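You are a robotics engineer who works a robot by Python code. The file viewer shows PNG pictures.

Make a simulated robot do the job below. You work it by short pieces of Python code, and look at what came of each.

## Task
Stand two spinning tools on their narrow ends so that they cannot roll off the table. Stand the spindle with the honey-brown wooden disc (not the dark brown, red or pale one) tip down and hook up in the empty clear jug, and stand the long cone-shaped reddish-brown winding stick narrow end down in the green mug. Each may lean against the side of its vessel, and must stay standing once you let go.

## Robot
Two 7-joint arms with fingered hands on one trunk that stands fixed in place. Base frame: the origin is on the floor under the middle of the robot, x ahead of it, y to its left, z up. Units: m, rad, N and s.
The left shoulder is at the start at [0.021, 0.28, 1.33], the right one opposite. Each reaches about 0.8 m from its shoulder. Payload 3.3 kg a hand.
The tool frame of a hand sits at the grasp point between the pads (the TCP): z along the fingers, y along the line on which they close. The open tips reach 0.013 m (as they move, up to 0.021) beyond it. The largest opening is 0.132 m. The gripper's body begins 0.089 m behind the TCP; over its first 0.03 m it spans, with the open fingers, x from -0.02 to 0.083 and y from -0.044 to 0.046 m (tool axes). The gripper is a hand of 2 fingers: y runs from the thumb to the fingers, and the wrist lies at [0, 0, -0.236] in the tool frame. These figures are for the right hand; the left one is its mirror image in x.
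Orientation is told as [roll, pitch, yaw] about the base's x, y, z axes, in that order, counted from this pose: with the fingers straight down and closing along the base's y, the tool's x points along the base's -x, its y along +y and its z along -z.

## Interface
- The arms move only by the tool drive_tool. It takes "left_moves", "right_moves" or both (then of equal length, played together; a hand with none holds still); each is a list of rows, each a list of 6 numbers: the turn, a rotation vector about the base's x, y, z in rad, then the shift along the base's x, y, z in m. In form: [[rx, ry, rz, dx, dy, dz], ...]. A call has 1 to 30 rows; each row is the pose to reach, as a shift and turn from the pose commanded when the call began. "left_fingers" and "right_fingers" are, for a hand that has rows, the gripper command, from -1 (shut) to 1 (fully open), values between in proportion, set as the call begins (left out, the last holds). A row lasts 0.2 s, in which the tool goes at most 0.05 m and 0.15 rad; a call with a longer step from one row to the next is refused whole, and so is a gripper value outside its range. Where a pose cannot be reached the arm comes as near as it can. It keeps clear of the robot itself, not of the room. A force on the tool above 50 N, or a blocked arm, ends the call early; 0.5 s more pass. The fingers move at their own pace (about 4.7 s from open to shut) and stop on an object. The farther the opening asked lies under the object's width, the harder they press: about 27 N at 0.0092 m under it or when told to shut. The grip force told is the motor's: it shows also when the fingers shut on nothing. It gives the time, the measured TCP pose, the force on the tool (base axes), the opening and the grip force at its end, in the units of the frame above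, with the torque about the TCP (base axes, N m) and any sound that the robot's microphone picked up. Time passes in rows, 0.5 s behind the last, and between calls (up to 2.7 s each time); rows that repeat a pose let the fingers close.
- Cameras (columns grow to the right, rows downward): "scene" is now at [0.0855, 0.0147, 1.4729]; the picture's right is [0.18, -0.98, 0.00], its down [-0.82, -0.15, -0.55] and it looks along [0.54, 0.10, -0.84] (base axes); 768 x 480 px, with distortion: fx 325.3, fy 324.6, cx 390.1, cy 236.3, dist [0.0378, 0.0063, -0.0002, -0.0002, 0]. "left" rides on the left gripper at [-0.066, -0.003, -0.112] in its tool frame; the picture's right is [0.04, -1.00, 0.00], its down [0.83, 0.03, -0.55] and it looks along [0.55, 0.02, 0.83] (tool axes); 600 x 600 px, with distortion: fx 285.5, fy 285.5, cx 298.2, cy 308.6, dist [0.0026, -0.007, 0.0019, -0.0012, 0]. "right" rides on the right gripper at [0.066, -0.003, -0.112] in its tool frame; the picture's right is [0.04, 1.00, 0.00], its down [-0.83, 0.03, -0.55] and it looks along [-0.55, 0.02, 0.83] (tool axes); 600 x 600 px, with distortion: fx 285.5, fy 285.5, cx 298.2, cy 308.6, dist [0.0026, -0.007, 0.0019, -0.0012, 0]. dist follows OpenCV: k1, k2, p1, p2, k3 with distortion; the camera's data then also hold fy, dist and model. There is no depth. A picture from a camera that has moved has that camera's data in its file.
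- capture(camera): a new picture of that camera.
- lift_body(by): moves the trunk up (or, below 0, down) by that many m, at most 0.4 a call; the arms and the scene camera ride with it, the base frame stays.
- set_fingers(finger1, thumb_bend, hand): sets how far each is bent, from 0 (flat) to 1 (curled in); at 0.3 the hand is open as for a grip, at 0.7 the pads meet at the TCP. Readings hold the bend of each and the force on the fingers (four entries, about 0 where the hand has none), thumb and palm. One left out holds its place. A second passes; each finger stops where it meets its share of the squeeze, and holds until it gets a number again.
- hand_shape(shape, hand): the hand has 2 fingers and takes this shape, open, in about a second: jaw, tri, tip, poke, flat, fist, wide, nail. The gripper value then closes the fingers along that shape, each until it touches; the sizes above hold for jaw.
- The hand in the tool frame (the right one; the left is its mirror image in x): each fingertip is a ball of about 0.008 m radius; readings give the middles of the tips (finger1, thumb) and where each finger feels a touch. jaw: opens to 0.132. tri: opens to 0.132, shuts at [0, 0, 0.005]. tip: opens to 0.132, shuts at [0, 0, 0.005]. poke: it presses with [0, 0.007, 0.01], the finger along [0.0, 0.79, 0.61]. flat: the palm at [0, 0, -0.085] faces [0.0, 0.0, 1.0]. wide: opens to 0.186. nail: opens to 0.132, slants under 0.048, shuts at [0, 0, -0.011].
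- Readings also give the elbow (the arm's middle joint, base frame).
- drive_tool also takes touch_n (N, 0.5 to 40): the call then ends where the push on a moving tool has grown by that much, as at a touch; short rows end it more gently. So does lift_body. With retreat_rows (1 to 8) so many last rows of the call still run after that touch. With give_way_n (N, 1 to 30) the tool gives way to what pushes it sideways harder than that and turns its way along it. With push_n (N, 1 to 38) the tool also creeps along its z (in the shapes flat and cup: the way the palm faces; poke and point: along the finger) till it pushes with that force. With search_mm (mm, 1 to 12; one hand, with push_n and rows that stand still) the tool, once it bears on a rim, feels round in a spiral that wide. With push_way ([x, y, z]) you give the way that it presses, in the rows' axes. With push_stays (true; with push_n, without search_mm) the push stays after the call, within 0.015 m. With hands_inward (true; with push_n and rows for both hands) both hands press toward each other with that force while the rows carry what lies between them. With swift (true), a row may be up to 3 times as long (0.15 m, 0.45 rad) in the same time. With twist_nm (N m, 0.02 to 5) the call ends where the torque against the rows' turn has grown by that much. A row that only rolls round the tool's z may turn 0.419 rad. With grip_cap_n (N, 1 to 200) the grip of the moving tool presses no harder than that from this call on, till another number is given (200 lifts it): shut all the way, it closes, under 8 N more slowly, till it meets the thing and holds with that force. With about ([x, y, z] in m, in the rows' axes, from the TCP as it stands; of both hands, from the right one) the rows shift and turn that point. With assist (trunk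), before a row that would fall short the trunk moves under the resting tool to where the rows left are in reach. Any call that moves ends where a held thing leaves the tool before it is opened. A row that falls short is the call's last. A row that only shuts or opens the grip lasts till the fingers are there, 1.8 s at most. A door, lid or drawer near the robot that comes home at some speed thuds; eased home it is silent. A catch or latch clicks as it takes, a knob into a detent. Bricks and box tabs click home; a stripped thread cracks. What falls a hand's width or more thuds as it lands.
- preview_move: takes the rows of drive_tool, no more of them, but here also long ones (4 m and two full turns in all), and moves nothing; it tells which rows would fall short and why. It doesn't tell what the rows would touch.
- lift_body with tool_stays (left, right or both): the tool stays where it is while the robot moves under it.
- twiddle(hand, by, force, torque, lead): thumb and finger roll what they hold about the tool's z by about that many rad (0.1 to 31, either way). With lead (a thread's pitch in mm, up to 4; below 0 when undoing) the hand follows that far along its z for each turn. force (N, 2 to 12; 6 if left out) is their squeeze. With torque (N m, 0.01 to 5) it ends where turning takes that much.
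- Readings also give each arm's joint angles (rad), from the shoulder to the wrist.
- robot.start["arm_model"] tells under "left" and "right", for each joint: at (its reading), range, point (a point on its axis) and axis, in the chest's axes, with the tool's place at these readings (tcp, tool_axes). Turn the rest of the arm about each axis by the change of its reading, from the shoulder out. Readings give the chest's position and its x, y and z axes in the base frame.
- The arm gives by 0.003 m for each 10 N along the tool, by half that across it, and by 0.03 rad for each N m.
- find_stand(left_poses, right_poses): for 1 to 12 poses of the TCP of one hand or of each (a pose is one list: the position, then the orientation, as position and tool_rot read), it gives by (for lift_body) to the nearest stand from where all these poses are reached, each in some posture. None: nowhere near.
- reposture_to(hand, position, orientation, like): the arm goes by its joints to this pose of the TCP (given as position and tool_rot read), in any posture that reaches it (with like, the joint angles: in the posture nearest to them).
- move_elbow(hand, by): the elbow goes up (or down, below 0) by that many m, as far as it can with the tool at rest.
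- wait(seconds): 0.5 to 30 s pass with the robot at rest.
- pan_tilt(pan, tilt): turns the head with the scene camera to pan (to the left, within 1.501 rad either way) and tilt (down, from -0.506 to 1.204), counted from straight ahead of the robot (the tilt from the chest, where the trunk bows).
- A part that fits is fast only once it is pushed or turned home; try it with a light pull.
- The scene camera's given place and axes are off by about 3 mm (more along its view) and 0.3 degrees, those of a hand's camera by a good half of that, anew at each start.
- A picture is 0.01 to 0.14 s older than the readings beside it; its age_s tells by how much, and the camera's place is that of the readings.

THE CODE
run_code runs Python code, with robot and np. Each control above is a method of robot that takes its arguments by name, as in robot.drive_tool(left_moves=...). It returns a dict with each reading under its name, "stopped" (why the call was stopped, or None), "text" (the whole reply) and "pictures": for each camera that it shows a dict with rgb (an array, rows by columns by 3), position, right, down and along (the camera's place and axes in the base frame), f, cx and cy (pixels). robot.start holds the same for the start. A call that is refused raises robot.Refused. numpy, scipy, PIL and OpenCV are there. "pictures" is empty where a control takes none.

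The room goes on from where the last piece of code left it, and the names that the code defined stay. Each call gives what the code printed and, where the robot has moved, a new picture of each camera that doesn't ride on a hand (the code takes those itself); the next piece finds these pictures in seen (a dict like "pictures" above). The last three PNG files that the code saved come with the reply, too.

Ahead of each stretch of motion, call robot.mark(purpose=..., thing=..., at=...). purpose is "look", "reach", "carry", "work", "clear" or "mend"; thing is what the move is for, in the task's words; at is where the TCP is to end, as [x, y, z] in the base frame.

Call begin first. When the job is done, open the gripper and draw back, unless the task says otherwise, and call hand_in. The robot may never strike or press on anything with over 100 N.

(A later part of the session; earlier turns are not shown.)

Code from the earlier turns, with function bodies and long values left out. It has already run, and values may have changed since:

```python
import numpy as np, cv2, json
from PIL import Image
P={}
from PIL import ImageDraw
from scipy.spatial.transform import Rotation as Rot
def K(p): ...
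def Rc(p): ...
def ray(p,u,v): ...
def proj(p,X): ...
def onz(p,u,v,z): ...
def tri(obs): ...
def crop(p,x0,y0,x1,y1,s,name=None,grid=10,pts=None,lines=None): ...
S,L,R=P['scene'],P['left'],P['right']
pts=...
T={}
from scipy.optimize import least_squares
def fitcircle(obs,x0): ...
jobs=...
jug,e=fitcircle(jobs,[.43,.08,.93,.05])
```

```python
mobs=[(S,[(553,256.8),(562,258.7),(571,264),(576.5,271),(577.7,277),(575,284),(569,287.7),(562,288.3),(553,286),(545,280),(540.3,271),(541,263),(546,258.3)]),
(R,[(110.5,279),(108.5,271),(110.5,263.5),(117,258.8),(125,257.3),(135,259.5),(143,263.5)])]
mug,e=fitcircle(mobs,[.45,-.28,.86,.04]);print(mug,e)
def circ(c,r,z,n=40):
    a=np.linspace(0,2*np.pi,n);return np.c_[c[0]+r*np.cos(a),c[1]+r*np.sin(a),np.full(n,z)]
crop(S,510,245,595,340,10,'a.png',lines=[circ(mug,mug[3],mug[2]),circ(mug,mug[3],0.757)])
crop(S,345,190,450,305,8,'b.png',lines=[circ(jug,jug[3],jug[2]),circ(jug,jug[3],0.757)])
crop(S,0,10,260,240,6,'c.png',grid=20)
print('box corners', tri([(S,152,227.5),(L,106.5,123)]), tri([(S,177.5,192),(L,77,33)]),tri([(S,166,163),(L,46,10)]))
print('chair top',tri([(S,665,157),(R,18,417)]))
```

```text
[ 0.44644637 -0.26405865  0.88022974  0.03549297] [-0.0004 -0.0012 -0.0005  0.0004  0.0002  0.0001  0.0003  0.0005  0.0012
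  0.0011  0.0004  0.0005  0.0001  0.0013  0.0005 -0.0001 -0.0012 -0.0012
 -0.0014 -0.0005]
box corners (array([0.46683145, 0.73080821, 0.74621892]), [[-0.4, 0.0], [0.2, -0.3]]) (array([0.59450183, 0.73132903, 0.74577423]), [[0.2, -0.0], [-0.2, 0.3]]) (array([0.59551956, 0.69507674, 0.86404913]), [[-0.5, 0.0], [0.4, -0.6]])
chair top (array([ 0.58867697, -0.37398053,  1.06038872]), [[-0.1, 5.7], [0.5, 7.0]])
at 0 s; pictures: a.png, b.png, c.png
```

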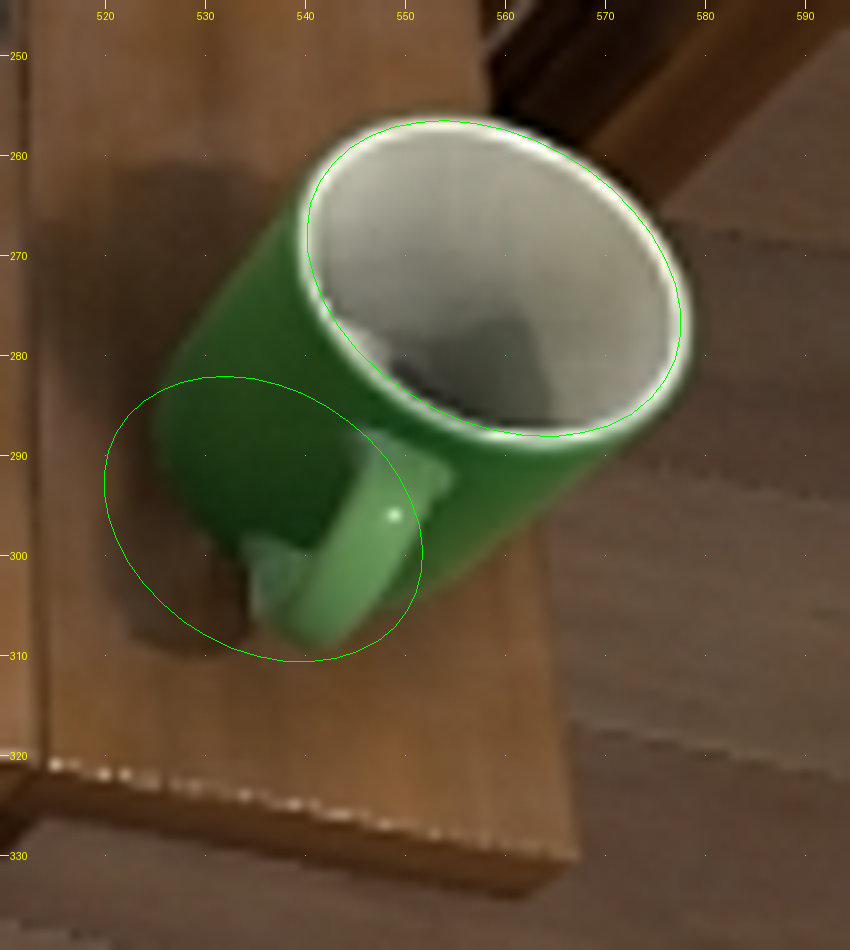

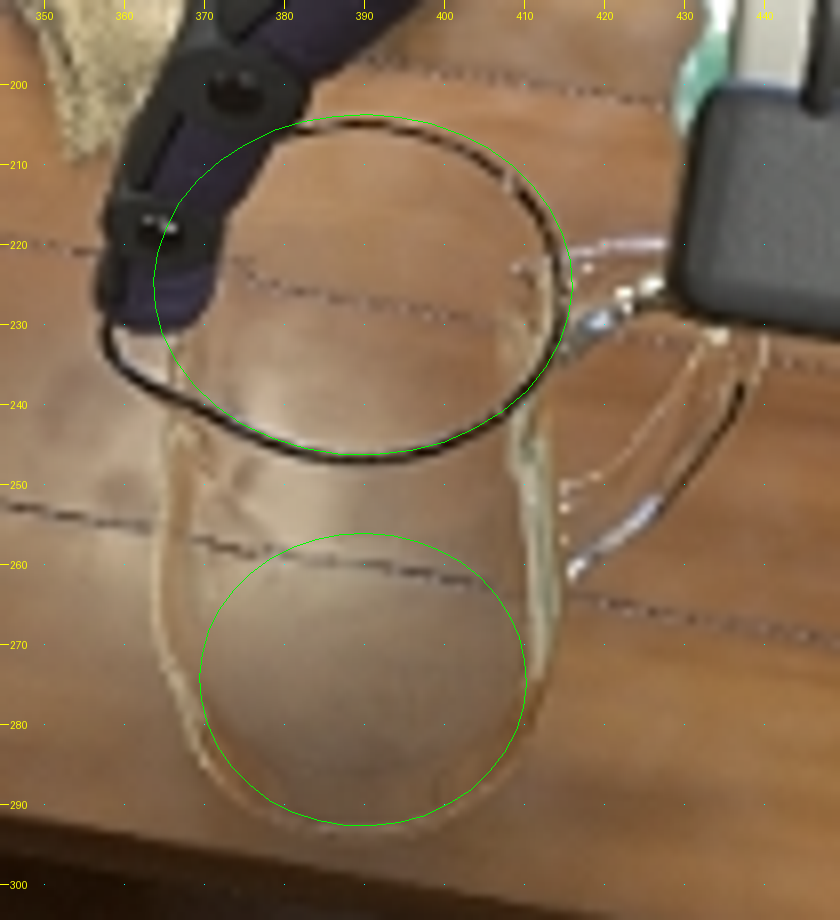

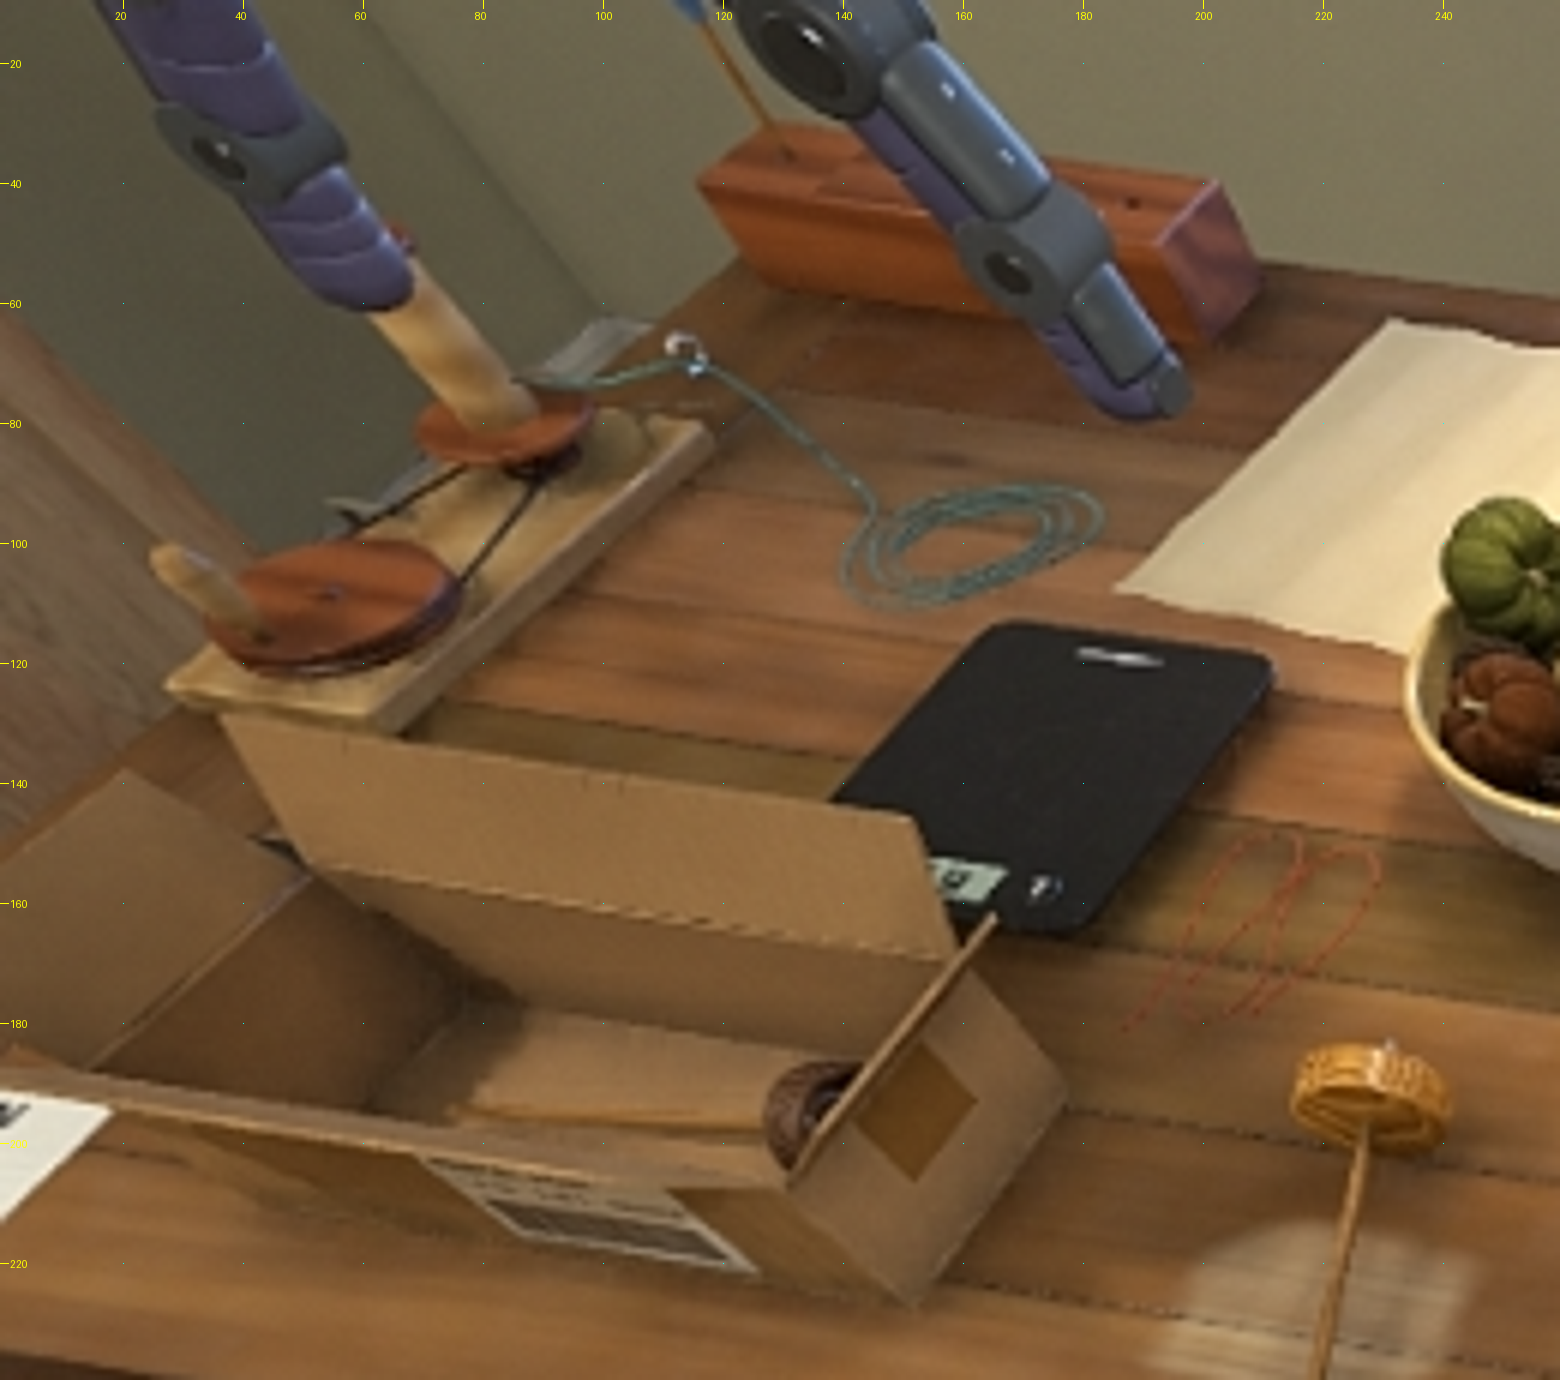

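```python
AM=robot.start['arm_model']
def fk(side,q,allp=False):
    m=AM[side];Rm=np.eye(3);t=np.zeros(3);ps=[]
    for i in range(7):
        a=np.array(m['axis'][i]);a/=np.linalg.norm(a);p=np.array(m['point'][i])
        ps.append(Rm@p+t)
        Ri=Rot.from_rotvec(a*(q[i]-m['at'][i])).as_matrix()
        t=t+Rm@(p-Ri@p);Rm=Rm@Ri
    pos=Rm@np.array(m['tcp'])+t;Rt=Rm@np.array(m['tool_axes']).T
    return (pos,Rt,np.array(ps)) if allp else (pos,Rt)
R0=np.diag([-1.,1,-1])
def rpy2R(r): return Rot.from_euler('xyz',r).as_matrix()@R0
def R2rpy(Rm): return Rot.from_matrix(Rm@R0.T).as_euler('xyz')
q=list(AM['left']['at'])
for q4 in [0.035,0.2,0.4,0.6,0.9]:
    o=[]
    for q5 in [-1.4,-.7,0,.7,1.4]:
        q[3]=q4;q[4]=q5;pos,Rt,ps=fk('left',q,True);o.append(round(np.linalg.norm(ps[5]-ps[1]),3))
    print(q4,o)
u=T['sp_disc']-T['sp_tip'];print(np.linalg.norm(u));u/=np.linalg.norm(u);print(u)
dc=T['sp_disc']+0.011*u
def grasp_R(tipdir,ang,roll):
    # tool z makes angle ang (deg) with tipdir; tipdir lies in tool x-z plane (+x side); roll about the axis
    d=np.array([0,0,-1.]);n=d-tipdir*(d@tipdir);n/=np.linalg.norm(n)
    n=Rot.from_rotvec(-tipdir*np.radians(roll)).apply(n)
    a=np.radians(ang);z=np.cos(a)*tipdir+np.sin(a)*n;x=np.sin(a)*tipdir-np.cos(a)*n
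    return np.c_[x,np.cross(z,x),z]
for ang in [70,80,90,95,100,105,110]:
    for roll in [0,15,30]:
        Rg=grasp_R(-u,ang,roll)
        r=robot.find_stand(left_poses=[list(dc)+list(R2rpy(Rg))])
        print(ang,roll,Rg[:,2].round(2),r['text'][:200])
```

```text
0.035 [np.float64(0.507), np.float64(0.546), np.float64(0.561), np.float64(0.546), np.float64(0.507)]
0.2 [np.float64(0.509), np.float64(0.548), np.float64(0.563), np.float64(0.548), np.float64(0.509)]
0.4 [np.float64(0.508), np.float64(0.546), np.float64(0.56), np.float64(0.546), np.float64(0.508)]
0.6 [np.float64(0.501), np.float64(0.538), np.float64(0.552), np.float64(0.538), np.float64(0.501)]
0.9 [np.float64(0.482), np.float64(0.516), np.float64(0.529), np.float64(0.516), np.float64(0.482)]
0.20589683219080537
[0.96551695 0.20205061 0.16417239]
70 0 [-0.18 -0.04 -0.98] by: None
70 15 [-0.23  0.2  -0.95] by: None
70 30 [-0.3   0.42 -0.86] by: None
80 0 [-0.01 -0.   -1.  ] by: None
80 15 [-0.07  0.25 -0.97] by: None
80 30 [-0.13  0.48 -0.87] by: None
90 0 [ 0.16  0.03 -0.99] by: None
90 15 [ 0.1   0.29 -0.95] by: None
90 30 [ 0.04  0.52 -0.85] by: None
95 0 [ 0.24  0.05 -0.97] by: None
95 15 [ 0.19  0.3  -0.93] by: None
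95 30 [ 0.12  0.53 -0.84] by: -0.4
100 0 [ 0.33  0.07 -0.94] by: -0.4
100 15 [ 0.27  0.32 -0.91] by: -0.4
100 30 [ 0.2   0.55 -0.81] by: -0.4
105 0 [ 0.41  0.08 -0.91] by: -0.4
105 15 [ 0.35  0.33 -0.88] by: -0.4
105 30 [ 0.29  0.55 -0.78] by: -0.4
110 0 [ 0.48  0.1  -0.87] by: -0.4
110 15 [ 0.43  0.34 -0.84] by: -0.4
110 30 [ 0.36  0.56 -0.75] by: -0.4
at 0 s; pictures: scene
```

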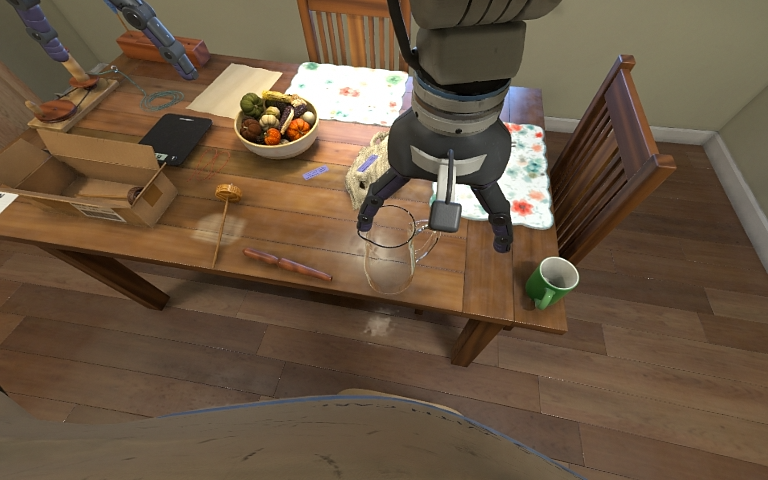

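```python
CH0=np.array(robot.start['chest position']);CA=np.array(robot.start['chest axes']).T
def fkw(side,q,h=0,allp=False):
    o=fk(side,q,True);c=CH0+[0,0,h]
    return (CA@o[0]+c,CA@o[1],o[2]@CA.T+c) if allp else (CA@o[0]+c,CA@o[1])
print(fkw('left',robot.start['left_joint angles']))
def ik(side,pos,Rt,h,q0,w=0.002,marg=0.03):
    rg=np.array(AM[side]['range']);lo=rg[:,0]+marg;hi=rg[:,1]-marg
    q0=np.clip(q0,lo+1e-4,hi-1e-4)
    def f(q):
        p,Rm=fkw(side,q,h)
        return np.r_[p-pos,0.3*Rot.from_matrix(Rm@Rt.T).as_rotvec(),w*(q-q0)]
    s=least_squares(f,q0,bounds=(lo,hi),max_nfev=60)
    return s.x,np.linalg.norm(s.fun[:6])
qL=np.array(robot.start['left_joint angles']);qR=np.array(robot.start['right_joint angles'])
import time;t0=time.time()
for ang,roll in [(90,30),(90,45),(95,30),(100,0),(100,15),(100,30),(105,0),(105,15),(110,0)]:
    Rg=grasp_R(-u,ang,roll)
    for h in [-0.25,-0.33,-0.4]:
        q,e=ik('left',dc,Rg,h,qL)
        print(ang,roll,h,round(e,4),q.round(2))
print(time.time()-t0)
for z in [1.3,1.1,0.9,0.75]:
    print(z,[ (x,robot.find_stand(left_poses=[[x,0.28,z,0,-np.pi/2,0]])['by']) for x in [0.7,0.78,0.8,0.82,0.84,0.88]])
```

```text
(array([0.38609852, 0.3698914 , 1.27949765]), array([[-1.00007054e+00,  1.39646162e-03,  2.42867412e-03],
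       [ 1.37258195e-03,  1.00000058e+00, -5.99277265e-04],
       [-2.42921955e-03, -5.93956968e-04, -1.00007300e+00]]))
90 30 -0.25 0.021 [ 1.52  0.23  2.54  0.23  0.17  1.09 -1.3 ]
90 30 -0.33 0.0155 [ 1.67  0.23  2.54  0.24  0.17  1.22 -1.38]
90 30 -0.4 0.0177 [ 1.79  0.22  2.54  0.24  0.14  1.32 -1.48]
90 45 -0.25 0.0293 [ 1.43  0.12  2.35  0.2   0.    1.15 -1.28]
90 45 -0.33 0.0199 [ 1.57  0.12  2.34  0.2   0.    1.26 -1.38]
90 45 -0.4 0.0189 [ 1.69  0.12  2.33  0.2   0.01  1.35 -1.47]
95 30 -0.25 0.0054 [ 1.51  0.23  2.54  0.23  0.14  1.03 -1.32]
95 30 -0.33 0.0006 [ 1.69  0.21  2.5   0.32  0.2   1.11 -1.35]
95 30 -0.4 0.0016 [ 1.79  0.22  2.54  0.25  0.13  1.26 -1.48]
100 0 -0.25 0.0166 [ 1.65  0.47  2.54  0.37  0.82  0.64 -1.06]
100 0 -0.33 0.0158 [ 1.84  0.47  2.54  0.43  0.86  0.79 -1.08]
100 0 -0.4 0.0221 [ 2.    0.45  2.54  0.48  0.87  0.9  -1.09]
100 15 -0.25 0.0002 [ 1.67  0.3   2.51  0.5   0.48  0.72 -1.21]
100 15 -0.33 0.0001 [ 1.85  0.28  2.46  0.56  0.56  0.82 -1.21]
100 15 -0.4 0.0004 [ 1.95  0.32  2.54  0.45  0.55  1.03 -1.26]
100 30 -0.25 0.0001 [ 1.6   0.12  2.26  0.53  0.41  0.73 -1.05]
100 30 -0.33 0.0001 [ 1.78  0.08  2.2   0.64  0.52  0.78 -1.07]
100 30 -0.4 0.0001 [ 1.91  0.11  2.24  0.59  0.54  0.92 -1.14]
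105 0 -0.25 0.0017 [ 1.64  0.48  2.54  0.38  0.8   0.57 -1.08]
105 0 -0.33 0.0005 [ 1.86  0.47  2.54  0.48  0.81  0.71 -1.14]
105 0 -0.4 0.006 [ 1.99  0.47  2.54  0.46  0.86  0.85 -1.1 ]
105 15 -0.25 0.0001 [ 1.72  0.19  2.31  0.75  0.57  0.43 -1.12]
105 15 -0.33 0.0 [ 1.9   0.17  2.27  0.8   0.65  0.53 -1.15]
105 15 -0.4 0.0001 [ 2.02  0.21  2.3   0.73  0.69  0.71 -1.17]
110 0 -0.25 0.0001 [ 1.76  0.38  2.46  0.75  0.7   0.31 -1.24]
110 0 -0.33 0.0 [ 1.96  0.36  2.4   0.81  0.76  0.43 -1.23]
110 0 -0.4 0.0001 [ 2.09  0.38  2.43  0.75  0.78  0.62 -1.23]
1.5169696807861328
1.3 [(0.7, 0.0), (0.78, 0.0), (0.8, None), (0.82, None), (0.84, None), (0.88, None)]
1.1 [(0.7, -0.2), (0.78, -0.3), (0.8, -0.3), (0.82, None), (0.84, None), (0.88, None)]
0.9 [(0.7, -0.3), (0.78, -0.5), (0.8, -0.5), (0.82, -0.5), (0.84, -0.5), (0.88, None)]
0.75 [(0.7, -0.4), (0.78, -0.6), (0.8, -0.6), (0.82, -0.6), (0.84, -0.6), (0.88, None)]
at 0 s; pictures: scene
```

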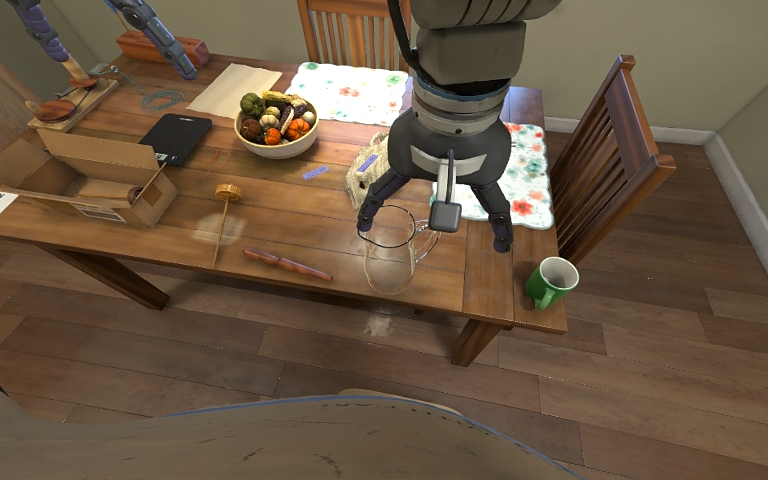

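```python
def segdist(a,b,c,d):
    t=np.linspace(0,1,25)[:,None];A=a+(b-a)*t;B=c+(d-c)*t
    return np.linalg.norm(A[:,None]-B[None],axis=2).min()
def jugdist(pts,top=1.0):
    dr=np.maximum(np.hypot(pts[:,0]-jug[0],pts[:,1]-jug[1])-0.055,0);dz=np.maximum(pts[:,2]-top,0)
    return np.hypot(dr,dz).min()
def armpts(side,q,h):
    p,Rm,ps=fkw(side,q,h,True);ch=[ps[1],ps[3],ps[4],ps[5],p-0.09*Rm[:,2]]
    return np.vstack([np.linspace(a,b,12) for a,b in zip(ch[:-1],ch[1:])])
def place_R(tipdir,ang,psi):
    hdir=np.array([np.cos(np.radians(psi)),np.sin(np.radians(psi)),0]);n=hdir-tipdir*(hdir@tipdir);n/=np.linalg.norm(n)
    a=np.radians(ang);z=np.cos(a)*tipdir+np.sin(a)*n;x=np.sin(a)*tipdir-np.cos(a)*n
    return np.c_[x,np.cross(z,x),z]
for z in [0.84,0.85,0.86]:
    X=np.array([onz(S,a,b,z) for a,b in mobs[0][1]])
    s=least_squares(lambda x:np.hypot(X[:,0]-x[0],X[:,1]-x[1])-x[2],[.45,-.27,.04]);print(z,s.x, proj(S,[s.x[0],s.x[1],0.755]))
mc=np.array([0.465,-0.279,0.76])
qs=np.array([1.6,-0.2,1.6,0.8,0,0.5,0.])
for ang in [45,55,65]:
  for psi in [-60,-75,-90]:
    for h in [-0.1,-0.2]:
        Rp=place_R(np.array([0,0,-1.]),ang,psi);pos=mc+[0,0,0.175]
        q,e=ik('left',pos,Rp,h,qs,w=0.0005)
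        print(ang,psi,h,round(e,4),q.round(2),'jug',jugdist(armpts('left',q,h)).round(3),'elb',fkw('left',q,h,True)[2][3].round(2),robot.find_stand(left_poses=[list(pos)+list(R2rpy(Rp))])['by'] if h==-0.1 else '')
```

```text
0.84 [ 0.47027939 -0.28259607  0.03812883] [[542.91846845 288.49710309]]
0.85 [ 0.46419977 -0.27789871  0.03752639] [[541.02740682 290.4864857 ]]
0.86 [ 0.45812014 -0.27320134  0.03692394] [[539.12391561 292.49015778]]
45 -60 -0.1 0.1736 [ 1.3  -0.37  2.54  0.06  0.95  0.01 -1.33] jug 0.039 elb [0.28 0.19 1.13] None
45 -60 -0.2 0.1776 [ 1.55 -0.37  2.54  0.06  1.12  0.06 -1.12] jug 0.055 elb [0.3  0.19 1.1 ] 
45 -75 -0.1 0.1525 [ 1.31 -0.37  2.54  0.06  1.04 -0.   -1.48] jug 0.041 elb [0.28 0.19 1.14] None
45 -75 -0.2 0.1552 [ 1.54 -0.37  2.54  0.06  1.19  0.02 -1.29] jug 0.049 elb [0.3  0.19 1.1 ] 
45 -90 -0.1 0.1448 [ 1.33 -0.37  2.54  0.06  1.13  0.01 -1.63] jug 0.045 elb [0.28 0.19 1.14] None
45 -90 -0.2 0.1454 [ 1.54 -0.37  2.54  0.06  1.26 -0.   -1.45] jug 0.045 elb [0.3  0.19 1.1 ] 
55 -60 -0.1 0.1603 [ 1.23 -0.37  2.54  0.06  0.89 -0.15 -1.43] jug 0.013 elb [0.27 0.19 1.11] None
55 -60 -0.2 0.1679 [ 1.48 -0.37  2.54  0.06  1.05 -0.08 -1.22] jug 0.034 elb [0.29 0.19 1.08] 
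55 -75 -0.1 0.1344 [ 1.25 -0.37  2.54  0.06  0.99 -0.14 -1.55] jug 0.022 elb [0.28 0.19 1.12] None
55 -75 -0.2 0.1389 [ 1.48 -0.37  2.54  0.06  1.13 -0.11 -1.36] jug 0.03 elb [0.29 0.19 1.08] 
55 -90 -0.1 0.1257 [ 1.28 -0.37  2.54  0.06  1.1  -0.12 -1.67] jug 0.03 elb [0.28 0.19 1.13] None
55 -90 -0.2 0.1259 [ 1.49 -0.37  2.54  0.06  1.22 -0.12 -1.5 ] jug 0.03 elb [0.29 0.19 1.08] 
65 -60 -0.1 0.1482 [ 1.15 -0.37  2.54  0.06  0.83 -0.32 -1.54] jug 0.0 elb [0.26 0.19 1.09] None
65 -60 -0.2 0.1601 [ 1.4  -0.37  2.54  0.06  0.97 -0.23 -1.33] jug 0.0 elb [0.29 0.19 1.06] 
65 -75 -0.1 0.1191 [ 1.19 -0.37  2.54  0.06  0.96 -0.28 -1.63] jug 0.001 elb [0.27 0.19 1.1 ] None
65 -75 -0.2 0.1256 [ 1.41 -0.37  2.54  0.06  1.08 -0.25 -1.44] jug 0.004 elb [0.29 0.19 1.06] 
65 -90 -0.1 0.1111 [ 1.22 -0.37  2.54  0.06  1.08 -0.24 -1.72] jug 0.013 elb [0.27 0.19 1.11] None
65 -90 -0.2 0.11 [ 1.43 -0.37  2.54  0.06  1.19 -0.25 -1.55] jug 0.008 elb [0.29 0.19 1.07]
at 0 s; pictures: scene
```

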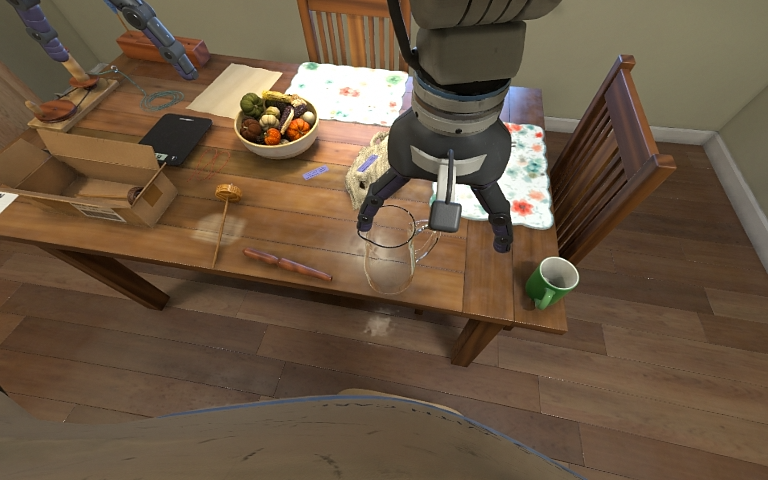

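```python
from scipy.spatial.transform import Slerp
FLIP=np.diag([-1.,-1,1])
DOWN=np.array([0,0,-1.])
def simpath(side,q,h0,wps,n=8):
    p,Rm=fkw(side,q,h0)
    for name,pos,Rt,h in wps:
        sl=Slerp([0,1],Rot.from_matrix([Rm,Rt]));em=0
        for t in np.linspace(0,1,n+1)[1:]:
            q,e=ik(side,p+(pos-p)*t,sl(t).as_matrix(),h0+(h-h0)*t,q);em=max(em,e)
        print(name,'turn',round(Rot.from_matrix(Rt@Rm.T).magnitude(),2),'err',round(em,4),round(e,4),q.round(2),'elb',fkw(side,q,h,True)[2][3].round(2),'jug',jugdist(armpts(side,q,h)).round(3))
        p,Rm,h0=np.array(pos),Rt,h
    return q
for flip,nm in [(FLIP,'cam top'),(np.eye(3),'cam below')]:
  for ang in [50,65]:
    print(nm,ang)
    simpath('right',qR,0,[('park',np.array([0.34,-0.18,1.35]),place_R(DOWN,ang,60)@flip,0),
      ('hand',np.array([0.41,-0.04,1.19]),place_R(DOWN,ang,60)@flip,-0.2),
      ('over',np.array([0.465,-0.279,1.07]),place_R(DOWN,ang,45)@flip,-0.2),
      ('mug',np.array([0.465,-0.279,0.95]),place_R(DOWN,ang,45)@flip,-0.2)])
us=T['st_tip']-T['st_fat'];print(np.linalg.norm(us));us/=np.linalg.norm(us)
sg=T['st_tip']-0.12*us
Rg=grasp_R(-u,102,8)
print('left')
simpath('left',qL,0,[('pre',np.array([0.52,0.53,1.31]),Rg,0),
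 ('grasp',dc-[0.03,0,0],Rg,-0.4),('up',dc+[-0.04,0,0.2],Rg,-0.2),
 ('overjug',np.array([0.44,0.08,1.22]),place_R(DOWN,100,-70),-0.2),
 ('injug',np.array([0.44,0.08,0.98]),place_R(DOWN,95,-70),-0.2),
 ('back',np.array([0.42,0.16,1.03]),place_R(DOWN,90,-70),-0.2),
 ('prest',sg+[0,0,0.12],grasp_R(us,85,0),-0.2),
 ('st',sg,grasp_R(us,85,0),-0.2),
 ('up',sg+[0,0,0.2],grasp_R(us,85,0),-0.2),
 ('hand',np.array([0.41,-0.04,1.12]),place_R(DOWN,85,-75),-0.2)])
```

```text
cam top 50
park turn 2.2 err 0.0934 0.0934 [ 1.98  1.02 -1.12  1.73 -1.44  0.69  2.97] elb [ 0.17 -0.52  1.41] jug 0.525
hand turn 0.0 err 0.1003 0.0872 [ 2.17  0.28 -1.3   1.   -1.44  0.56  2.97] elb [ 0.25 -0.34  1.3 ] jug 0.305
over turn 0.26 err 0.0886 0.0343 [ 1.4   1.06 -0.68  1.7  -1.44  0.2   2.97] elb [ 0.18 -0.53  1.12] jug 0.393
mug turn 0.0 err 0.0316 0.0 [ 0.75  0.94 -0.21  1.95 -1.43 -0.11  2.97] elb [ 0.16 -0.51  1.02] jug 0.354
cam top 65
park turn 2.27 err 0.0876 0.0876 [ 1.03  0.99 -0.07  2.01 -1.44  0.47  2.97] elb [ 0.17 -0.52  1.27] jug 0.492
hand turn 0.0 err 0.0976 0.09 [ 1.46  0.42 -0.47  1.6  -1.44  0.01  2.97] elb [ 0.29 -0.39  1.12] jug 0.261
over turn 0.26 err 0.0864 0.0135 [ 0.79  0.93  0.05  1.94 -1.44  0.05  2.97] elb [ 0.16 -0.52  1.03] jug 0.384
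mug turn 0.0 err 0.0083 0.0 [ 0.36  0.8   0.19  1.98 -1.3  -0.09  2.71] elb [ 0.12 -0.49  0.95] jug 0.364
cam below 50
park turn 1.33 err 0.0 0.0 [ 2.43  1.15 -1.58  2.24 -0.97  0.54  0.54] elb [ 0.12 -0.53  1.44] jug 0.502
hand turn 0.0 err 0.0 0.0 [ 2.36  0.58 -1.6   1.84 -0.88  0.39  0.64] elb [ 0.2  -0.42  1.31] jug 0.283
over turn 0.26 err 0.0 0.0 [ 2.22  1.2  -1.81  1.95 -0.92  0.3   0.2 ] elb [ 0.13 -0.54  1.2 ] jug 0.377
mug turn 0.0 err 0.0 0.0 [ 1.94  1.27 -1.95  2.02 -0.62  0.09  0.03] elb [ 0.13 -0.55  1.16] jug 0.354
cam below 65
park turn 1.5 err 0.0026 0.0 [ 2.7   1.37 -2.05  2.39 -0.61  0.37  0.49] elb [ 0.07 -0.56  1.4 ] jug 0.494
hand turn 0.0 err 0.0 0.0 [ 2.49  0.74 -1.96  2.09 -0.37  0.13  0.71] elb [ 0.17 -0.46  1.31] jug 0.272
over turn 0.26 err 0.0 0.0 [ 2.42  1.38 -2.24  2.08 -0.49  0.22  0.13] elb [ 0.08 -0.56  1.18] jug 0.379
mug turn 0.0 err 0.0 0.0 [ 2.08  1.36 -2.41  2.05 -0.1   0.11 -0.12] elb [ 0.1  -0.56  1.15] jug 0.364
0.24110737450204603
left
pre turn 0.45 err 0.0 0.0 [ 2.39  0.19  2.26  0.89  0.94  0.92 -1.13] elb [0.23 0.36 1.52] jug 0.526
grasp turn 0.0 err 0.0 0.0 [ 2.09  0.28  2.31  0.79  0.82  0.72 -1.17] elb [0.27 0.38 1.05] jug 0.294
up turn 0.0 err 0.0 0.0 [ 2.12  0.24  2.25  0.89  0.84  0.66 -1.19] elb [0.27 0.37 1.26] jug 0.377
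overjug turn 1.98 err 0.1504 0.1504 [ 2.94  0.4   2.54  2.48  1.44  0.22 -2.87] elb [0.1  0.41 1.38] jug 0.265
injug turn 0.09 err 0.1907 0.1907 [ 2.51  0.31  2.54  2.33  1.44  0.22 -2.97] elb [0.2  0.38 1.34] jug 0.175
back turn 0.09 err 0.18 0.1076 [ 2.53  0.46  2.54  2.23  1.44  0.33 -2.97] elb [0.19 0.42 1.32] jug 0.2
prest turn 2.81 err 0.0678 0.0 [ 2.26 -0.17  2.52  1.69  0.78  0.58  0.03] elb [0.26 0.25 1.3 ] jug 0.206
st turn 0.0 err 0.0 0.0 [ 1.93 -0.16  2.54  1.59  0.73  0.33  0.04] elb [0.3  0.25 1.21] jug 0.206
up turn 0.0 err 0.0 0.0 [ 2.41 -0.18  2.46  1.63  0.92  0.77  0.13] elb [0.23 0.25 1.33] jug 0.214
hand turn 2.86 err 0.1496 0.1362 [ 1.97 -0.37  2.54  0.72  1.44 -0.58 -1.65] elb [0.29 0.19 1.21] jug 0.143
at 0 s; pictures: none, as the robot has not moved
```

```python
def rows_from(p0,Rm0,poses):
    return [list(map(float,np.r_[Rot.from_matrix(Rt@Rm0.T).as_rotvec(),np.array(p)-p0])) for p,Rt in poses]
st=robot.start
CMD={s:(np.array(st[s+'_position']),rpy2R(st[s+'_tool_rot'])) for s in ['left','right']}
def pv(side,poses):
    r=robot.preview_move(**{side+'_moves':rows_from(*CMD[side],poses)});return r
for psi in [-20,-35,-50,-70]:
  for h in [-0.2,-0.35]:
    print('psi',psi,h)
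    q=simpath('left',np.array([2.12,0.24,2.25,0.89,0.84,0.66,-1.19]),h,[
     ('overjug',np.array([0.44,0.08,1.22]),place_R(DOWN,100,psi),h),
     ('injug',np.array([0.44,0.08,0.98]),place_R(DOWN,95,psi),h)])
    r=pv('left',[(np.array([0.52,0.53,1.25]),Rg),(np.array([0.44,0.08,1.22-h]),place_R(DOWN,100,psi)),(np.array([0.44,0.08,0.98-h]),place_R(DOWN,95,psi))])
    print(r['text'])
print(r.keys())
```

```text
psi -20 -0.2
overjug turn 1.51 err 0.1108 0.1108 [ 2.94 -0.37  2.54  2.41  1.44 -0.67 -2.22] elb [0.1  0.19 1.4 ] jug 0.265
injug turn 0.09 err 0.1674 0.1597 [ 1.53 -0.37  2.54  1.38  1.44 -1.6  -2.43] elb [0.3  0.19 1.09] jug 0.035
left hand would fall short: row 2, 3 (row 2: the arm would meet the robot's body; short by 0.221 m and 0.698 rad; another posture of the arm reaches the last pose; with assist the robot looks for a place from which the rows are in reach)
left fingertips at the last pose, as now bent (base frame): [[0.468, 0.147, 1.182], [0.418, 0.007, 1.182]]
psi -20 -0.35
overjug turn 1.51 err 0.1004 0.1004 [ 2.94 -0.37  2.54  2.1   1.44 -0.76 -2.  ] elb [0.1  0.19 1.25] jug 0.194
injug turn 0.09 err 0.1278 0.1278 [ 2.82 -0.37  2.54  2.48  1.44 -0.65 -2.31] elb [0.13 0.19 1.24] jug 0.096
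left hand would fall short: row 2, 3 (row 2: the arm would meet the robot's body; short by 0.314 m and 0.855 rad; another posture of the arm reaches the last pose; with assist the robot looks for a place from which the rows are in reach)
left fingertips at the last pose, as now bent (base frame): [[0.468, 0.147, 1.332], [0.418, 0.007, 1.332]]
psi -35 -0.2
overjug turn 1.63 err 0.1017 0.1017 [ 2.94 -0.37  2.54  2.25  1.44 -0.53 -2.08] elb [0.1  0.19 1.4 ] jug 0.276
injug turn 0.09 err 0.156 0.1487 [ 1.65 -0.37  2.54  1.4   1.44 -1.33 -2.34] elb [0.3  0.19 1.13] jug 0.026
left hand would fall short: row 2, 3 (row 2: joint 3, 4, 5 at its end (1 is at the shoulder); short by 0.097 m and 0.332 rad; another posture of the arm reaches the last pose; with assist the robot looks for a place from which the rows are in reach)
left fingertips at the last pose, as now bent (base frame): [[0.485, 0.137, 1.182], [0.4, 0.015, 1.182]]
psi -35 -0.35
overjug turn 1.63 err 0.0556 0.0556 [ 2.94 -0.37  2.54  1.92  1.44 -0.64 -1.82] elb [0.1  0.19 1.25] jug 0.211
injug turn 0.09 err 0.1222 0.1222 [ 2.77 -0.37  2.54  2.3   1.44 -0.53 -2.21] elb [0.14 0.19 1.23] jug 0.079
left hand would fall short: row 2, 3 (row 2: the arm would meet the robot's body; short by 0.241 m and 0.698 rad; another posture of the arm reaches the last pose; with assist the robot looks for a place from which the rows are in reach)
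left fingertips at the last pose, as now bent (base frame): [[0.485, 0.137, 1.332], [0.4, 0.015, 1.332]]
psi -50 -0.2
overjug turn 1.77 err 0.1205 0.1205 [ 2.79 -0.37  2.54  1.94  1.44 -0.51 -1.9 ] elb [0.14 0.19 1.38] jug 0.279
injug turn 0.09 err 0.1578 0.1489 [ 1.69 -0.37  2.54  1.32  1.44 -1.13 -2.28] elb [0.3  0.19 1.14] jug 0.013
left hand would fall short: row 2, 3 (row 2: joint 3, 5 at its end (1 is at the shoulder); short by 0.107 m and 0.384 rad; another posture of the arm reaches the last pose; with assist the robot looks for a place from which the rows are in reach)
left fingertips at the last pose, as now bent (base frame): [[0.498, 0.123, 1.182], [0.384, 0.027, 1.182]]
psi -50 -0.35
overjug turn 1.77 err 0.0489 0.0489 [ 2.94 -0.37  2.54  1.75  1.44 -0.55 -1.63] elb [0.1  0.19 1.25] jug 0.233
injug turn 0.09 err 0.1375 0.1375 [ 2.6  -0.37  2.54  1.95  1.44 -0.51 -2.06] elb [0.18 0.19 1.21] jug 0.054
left hand would fall short: row 2, 3 (row 2: joint 1, 5 at its end (1 is at the shoulder); short by 0.144 m and 0.454 rad; another posture of the arm reaches the last pose; with assist the robot looks for a place from which the rows are in reach)
left fingertips at the last pose, as now bent (base frame): [[0.498, 0.123, 1.332], [0.384, 0.027, 1.332]]
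psi -70 -0.2
overjug turn 1.98 err 0.1504 0.1504 [ 2.94  0.4   2.54  2.48  1.44  0.22 -2.87] elb [0.1  0.41 1.38] jug 0.265
injug turn 0.09 err 0.1907 0.1907 [ 2.51  0.31  2.54  2.33  1.44  0.22 -2.97] elb [0.2  0.38 1.34] jug 0.175
left hand would fall short: row 2, 3 (row 2: joint 3, 5 at its end (1 is at the shoulder); short by 0.128 m and 0.541 rad; another posture of the arm reaches the last pose; with assist the robot looks for a place from which the rows are in reach)
left fingertips at the last pose, as now bent (base frame): [[0.51, 0.1, 1.182], [0.37, 0.049, 1.182]]
psi -70 -0.35
overjug turn 1.98 err 0.1101 0.1101 [ 2.7  -0.28  2.54  1.23  1.44 -0.57 -1.39] elb [0.16 0.21 1.23] jug 0.251
injug turn 0.09 err 0.1722 0.1722 [ 2.23 -0.37  2.54  1.33  1.44 -0.66 -1.87] elb [0.25 0.19 1.13] jug 0.025
left hand would fall short: row 2, 3 (row 2: joint 3, 5 at its end (1 is at the shoulder); short by 0.136 m and 0.506 rad; another posture of the arm reaches the last pose; with assist the robot looks for a place from which the rows are in reach)
left fingertips at the last pose, as now bent (base frame): [[0.51, 0.1, 1.332], [0.37, 0.049, 1.332]]
dict_keys(['stopped', 'text', 'left hand would fall short', 'left fingertips at the last pose, as now bent (base frame)', 'pictures'])
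at 0 s; pictures: scene
```

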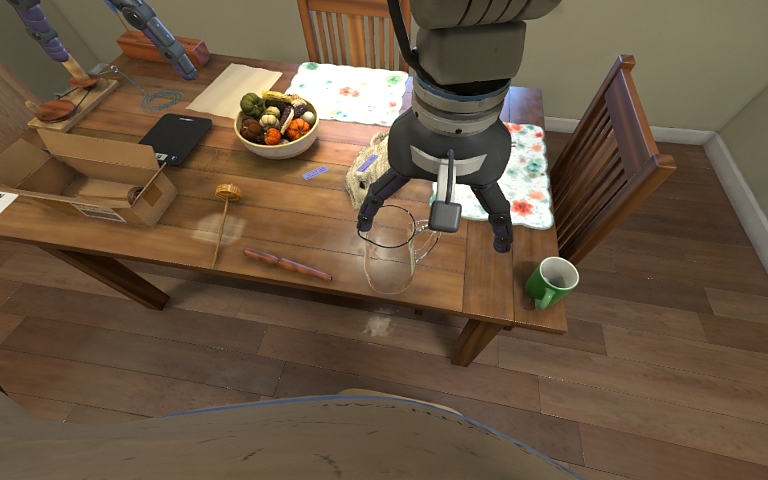

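```python
AX={s:np.array(AM[s]['axis'])/np.linalg.norm(AM[s]['axis'],axis=1)[:,None] for s in AM}
PT={s:np.array(AM[s]['point']) for s in AM}
def skew(a): return np.array([[0,-a[2],a[1]],[a[2],0,-a[0]],[-a[1],a[0],0]])
SK={s:[skew(a) for a in AX[s]] for s in AM}
SK2={s:[k@k for k in SK[s]] for s in AM}
def chest(h): return CH0+np.array([0,0,h]),CA
def fkj(side,q,h):
    m=AM[side];t,Rm=chest(h) if np.isscalar(h) else h;ps=np.zeros((7,3));ax=np.zeros((7,3))
    for i in range(7):
        p=PT[side][i];ps[i]=Rm@p+t;ax[i]=Rm@AX[side][i];th=q[i]-m['at'][i]
        Ri=np.eye(3)+np.sin(th)*SK[side][i]+(1-np.cos(th))*SK2[side][i]
        t=t+Rm@(p-Ri@p);Rm=Rm@Ri
    pos=Rm@np.array(m['tcp'])+t;Rt=Rm@np.array(m['tool_axes']).T
    J=np.vstack([np.cross(ax,pos-ps).T,0.3*ax.T])
    return pos,Rt,ps,J
def fkw(side,q,h=0,allp=False):
    o=fkj(side,q,h);return o[:3] if allp else o[:2]
def ik2(side,pos,Rt,h,q0,it=60,marg=0.04,cen=0.0):
    rg=np.array(AM[side]['range']);lo=rg[:,0]+marg;hi=rg[:,1]-marg;q=np.clip(q0,lo,hi)
    mid=(lo+hi)/2;hw=(hi-lo)/2
    for k in range(it):
        p,Rm,ps,J=fkj(side,q,h)
        e=np.r_[pos-p,0.3*cv2.Rodrigues(Rt@Rm.T)[0][:,0]]
        if np.linalg.norm(e)<1e-4 and (cen==0 or k>5):break
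        fr=np.ones(7)
        for _ in range(3):
            Jf=J*fr;Ji=Jf.T@np.linalg.inv(Jf@Jf.T+2e-4*np.eye(6));dq=Ji@e
            if cen and k<5: dq=dq+(np.diag(fr)-Ji@Jf)@(-cen*((q-mid)/hw)**5)
            bad=((q<=lo+1e-9)&(dq<0))|((q>=hi-1e-9)&(dq>0))
            if not bad.any():break
            fr[bad]=0
        dq*=min(1,0.4/max(abs(dq).max(),1e-9));q=np.clip(q+dq,lo,hi)
    return q,np.linalg.norm(e)
rng=np.random.default_rng(0)
def allsol(side,pos,Rt,h,n=60,show=True):
    rg=np.array(AM[side]['range']);out=[]
    for i in range(n):
        q,e=ik2(side,pos,Rt,h,rng.uniform(rg[:,0],rg[:,1]))
        if e<1e-3 and all(abs(q-o).max()>0.45 for o in out): out.append(q)
    out.sort(key=lambda q:q[2])
    if show:
        for q in out: print('   ',q.round(2),'elb',fkj(side,q,h)[2][3].round(2))
    return out
np.set_printoptions(suppress=True,linewidth=160)
print('grasp');allsol('left',dc-[0.03,0,0],Rg,-0.4)
for psi in [-45,-70]:
  for h in [-0.2,-0.4]:
    print('over',psi,h);allsol('left',np.array([0.44,0.08,1.22]),place_R(DOWN,100,psi),h)
    print('in',psi,h);allsol('left',np.array([0.44,0.08,0.98]),place_R(DOWN,95,psi),h)
```

```text
grasp
    [ 1.99  0.47 -2.53  0.43 -1.18  0.64 -2.88] elb [0.27 0.4  1.02]
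    [ 1.69  0.61 -0.32  0.22 -1.22 -1.29  2.46] elb [0.26 0.44 0.98]
    [ 1.26  0.46 -0.07  0.9   0.56 -1.82  0.88] elb [0.28 0.41 0.88]
    [ 1.22  0.45  0.13  0.98 -0.04 -1.83  1.35] elb [0.27 0.41 0.87]
    [ 1.42  0.54  0.21  0.6  -1.06 -1.71  2.22] elb [0.27 0.43 0.92]
    [ 1.26  0.46  0.27  0.91 -0.54 -1.83  1.73] elb [0.27 0.42 0.88]
    [ 1.75  0.33  0.28  0.07  1.2  -1.12  0.18] elb [0.29 0.38 1.  ]
    [ 2.02  0.31  2.16  0.62  1.05  0.66 -0.94] elb [0.27 0.39 1.03]
    [ 1.89  0.5   2.3   0.14  1.21  0.85 -0.68] elb [0.26 0.44 0.99]
    [ 2.18  0.29  2.53  0.92  0.48  0.78 -1.46] elb [0.26 0.38 1.07]
over -45 -0.2
in -45 -0.2
    [ 1.16  0.84 -2.01  2.17  0.85 -0.3   2.44] elb [0.21 0.48 1.03]
    [ 0.56  0.84 -1.17  2.19  0.34 -0.25  2.33] elb [0.14 0.48 0.96]
    [ 0.25  0.67 -0.68  2.19 -0.03 -0.24  2.25] elb [0.1  0.45 0.9 ]
    [ 0.05  0.25 -0.14  2.18 -0.62 -0.27  2.13] elb [0.06 0.35 0.85]
over -45 -0.4
    [ 2.36  0.81 -1.47  1.96 -0.5  -0.26 -2.42] elb [0.17 0.47 1.09]
    [ 2.    0.71 -0.92  1.93 -0.84 -0.33 -2.56] elb [0.23 0.45 1.04]
    [ 1.72  0.39 -0.33  1.88 -1.31 -0.51 -2.75] elb [0.29 0.38 1.  ]
    [-0.16  2.53  0.71  1.97  0.13 -0.22 -2.16] elb [0.08 0.43 1.17]
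    [-0.81  2.34  1.72  1.95 -0.53 -0.26 -2.44] elb [0.18 0.47 1.08]
in -45 -0.4
over -70 -0.2
    [ 2.26  0.84 -2.44  2.01  0.69  0.13 -2.85] elb [0.19 0.49 1.24]
    [ 1.89  1.   -1.86  2.03  0.3   0.18 -2.96] elb [0.2  0.51 1.18]
    [ 0.92  0.26  0.1   1.95 -1.3  -0.01  2.89] elb [0.26 0.36 0.98]
    [-0.72  2.53  0.31  1.98  1.06  0.06 -2.76] elb [0.2  0.44 1.29]
    [-1.11  2.18  1.08  2.02  0.42  0.17 -2.93] elb [0.19 0.5  1.2 ]
in -70 -0.2
    [ 1.33  0.89 -2.    1.84  0.55  0.34  2.85] elb [0.21 0.49 1.07]
    [ 0.77  0.89 -1.12  1.86 -0.05  0.38  2.62] elb [0.17 0.49 0.99]
    [ 0.37  0.38 -0.09  1.79 -1.05  0.21  2.25] elb [0.14 0.39 0.89]
over -70 -0.4
    [ 2.66  0.67 -2.41  1.62  0.6   0.3  -2.23] elb [0.15 0.45 1.13]
    [ 2.39  0.81 -1.87  1.65  0.16  0.36 -2.45] elb [0.18 0.47 1.09]
    [ 1.82  0.71 -0.85  1.62 -0.62  0.29 -2.85] elb [0.24 0.45 1.01]
    [-0.43  2.53  0.6   1.6   0.72  0.27 -2.17] elb [0.14 0.44 1.14]
    [-0.67  2.35  1.13  1.65  0.27  0.35 -2.4 ] elb [0.17 0.47 1.1 ]
    [-1.07  2.32  1.82  1.65 -0.25  0.35 -2.66] elb [0.21 0.47 1.04]
in -70 -0.4
    [ 2.07  0.95 -2.19  2.04  0.42  0.18 -2.96] elb [0.19 0.5  1.01]
    [ 0.9   0.61 -0.28  2.01 -0.9   0.11  2.96] elb [0.23 0.44 0.8 ]
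    [ 0.88  0.25  0.13  1.96 -1.41 -0.03  2.85] elb [0.25 0.36 0.77]
    [-0.8   2.42  0.43  2.01  0.85  0.12 -2.85] elb [0.2  0.46 1.07]
    [-1.07  2.19  0.95  2.04  0.43  0.18 -2.96] elb [0.19 0.5  1.01]
at 0 s; pictures: none, as the robot has not moved
```

```python
t0=time.time()
def thr(z,h,lo=0.6,hi=0.9):
    for i in range(6):
        x=(lo+hi)/2;b=robot.find_stand(left_poses=[[x,0.28,z,0,-np.pi/2,0]])['by']
        if b is not None and b>=h-1e-6: lo=x
        else: hi=x
    return round((lo+hi)/2,3)
for h in [0,-0.1,-0.2,-0.3,-0.4,-0.5]:
    print(h,thr(1.33+h,h,0.74,0.9),time.time()-t0)
```

```text
0 0.791 0.904839038848877
-0.1 0.794 1.625739336013794
-0.2 0.801 2.773543357849121
-0.3 0.749 3.5280349254608154
-0.4 0.749 4.277289390563965
-0.5 0.769 4.944748878479004
at 0 s; pictures: scene
```

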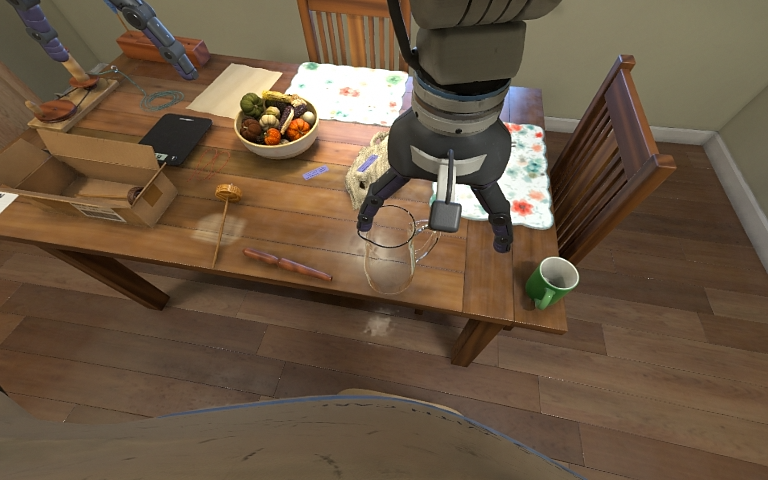

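```python
for z in [1.43,1.33,1.23,1.13,1.03,0.93,0.83]:
    print(z,thr(z,-1,0.76,0.9))
def chest(h): return CH0+np.array([0.3*h*h,0,h]),CA
for ang,roll in [(95,0),(95,15),(100,0),(100,12)]:
  for h in [-0.3,-0.35]:
    Rg=grasp_R(-u,ang,roll)@FLIP;print(ang,roll,h)
    allsol('left',dc-0.006*Rg[:,2],Rg,h,30)
```

```text
1.43 0.792
1.33 0.792
1.23 0.794
1.13 0.803
1.03 0.818
0.93 0.84
0.83 0.864
95 0 -0.3
    [ 1.48  0.58  0.02  0.15 -0.62 -1.37 -1.32] elb [0.29 0.44 1.04]
    [ 1.43  0.41  0.18  0.29  0.61 -1.46 -2.42] elb [0.31 0.4  1.02]
95 0 -0.35
    [ 1.36  0.44  0.07  0.58  0.54 -1.73 -2.34] elb [0.32 0.41 0.95]
    [ 1.45  0.57  0.2   0.38 -0.75 -1.63 -1.23] elb [0.3  0.44 0.98]
    [ 1.3   0.49  0.28  0.68 -0.29 -1.77 -1.64] elb [0.31 0.42 0.94]
95 15 -0.3
    [ 1.17  0.47  0.01  0.73 -0.45 -1.65 -1.33] elb [0.3  0.41 0.95]
    [ 1.52  0.29  0.09  0.08  0.9  -1.17 -2.56] elb [0.33 0.36 1.04]
    [1.64 0.46 2.5  0.07 0.9  1.05 2.28] elb [0.3  0.42 1.03]
    [1.89 0.25 2.53 0.74 0.43 0.82 1.8 ] elb [0.32 0.37 1.09]
95 15 -0.35
    [ 1.33  0.39 -0.27  0.61  0.88 -1.71 -2.48] elb [0.33 0.38 0.94]
    [ 1.19  0.46 -0.08  0.89  0.1  -1.81 -1.82] elb [0.31 0.41 0.91]
    [1.84 0.37 2.26 0.31 1.06 0.9  2.37] elb [0.32 0.41 1.03]
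    [1.99 0.23 2.39 0.77 0.62 0.85 1.9 ] elb [0.32 0.36 1.08]
100 0 -0.3
    [ 1.76  0.53 -2.42  0.32 -1.02  0.72  0.27] elb [0.31 0.41 1.06]
    [ 1.38  0.64  0.01  0.32 -1.02 -1.29 -0.93] elb [0.28 0.45 1.01]
    [ 1.12  0.41  0.26  0.84  0.33 -1.67 -2.17] elb [0.3  0.4  0.94]
    [ 1.1   0.43  0.37  0.86 -0.2  -1.67 -1.73] elb [0.29 0.41 0.93]
    [ 1.54  0.38  0.48  0.15  1.03 -1.13 -2.89] elb [0.31 0.4  1.05]
    [1.9  0.44 2.53 0.66 0.77 0.7  1.91] elb [0.3  0.42 1.09]
100 0 -0.35
    [ 1.89  0.54 -2.46  0.36 -1.14  0.75  0.21] elb [0.31 0.41 1.04]
    [ 1.66  0.65 -0.28  0.07 -1.14 -1.17 -0.83] elb [0.29 0.45 1.03]
    [ 1.37  0.58  0.32  0.52 -1.06 -1.63 -0.97] elb [0.3  0.45 0.96]
    [ 1.16  0.44  0.33  0.94 -0.11 -1.81 -1.82] elb [0.31 0.41 0.9 ]
    [2.07 0.42 2.52 0.79 0.71 0.77 1.82] elb [0.3  0.41 1.08]
100 12 -0.3
    [ 1.89  0.54 -2.53  0.7  -0.98  0.43  0.51] elb [0.3  0.42 1.09]
    [ 1.64  0.52 -1.04  0.07 -1.22 -0.65 -0.46] elb [0.31 0.4  1.06]
    [ 1.09  0.39 -0.05  0.86  0.68 -1.64 -2.33] elb [0.3  0.39 0.93]
    [ 1.02  0.43  0.09  0.99 -0.   -1.68 -1.75] elb [0.29 0.4  0.92]
    [ 1.14  0.52  0.13  0.77 -0.87 -1.59 -1.01] elb [0.29 0.43 0.95]
    [1.7  0.31 1.7  0.33 1.23 0.24 2.64] elb [0.32 0.39 1.06]
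100 12 -0.35
    [ 1.83  0.48 -2.01  0.26 -1.36  0.16  0.  ] elb [0.32 0.39 1.04]
    [ 1.1   0.46 -0.02  1.04  0.31 -1.81 -2.01] elb [0.3  0.41 0.89]
    [ 1.15  0.46  0.26  0.94 -0.7  -1.8  -1.23] elb [0.3  0.42 0.9 ]
    [1.85 0.21 1.79 0.61 1.22 0.35 2.42] elb [0.33 0.37 1.05]
    [2.12 0.22 2.53 1.03 0.38 0.69 1.65] elb [0.31 0.36 1.11]
at 0 s; pictures: scene
```

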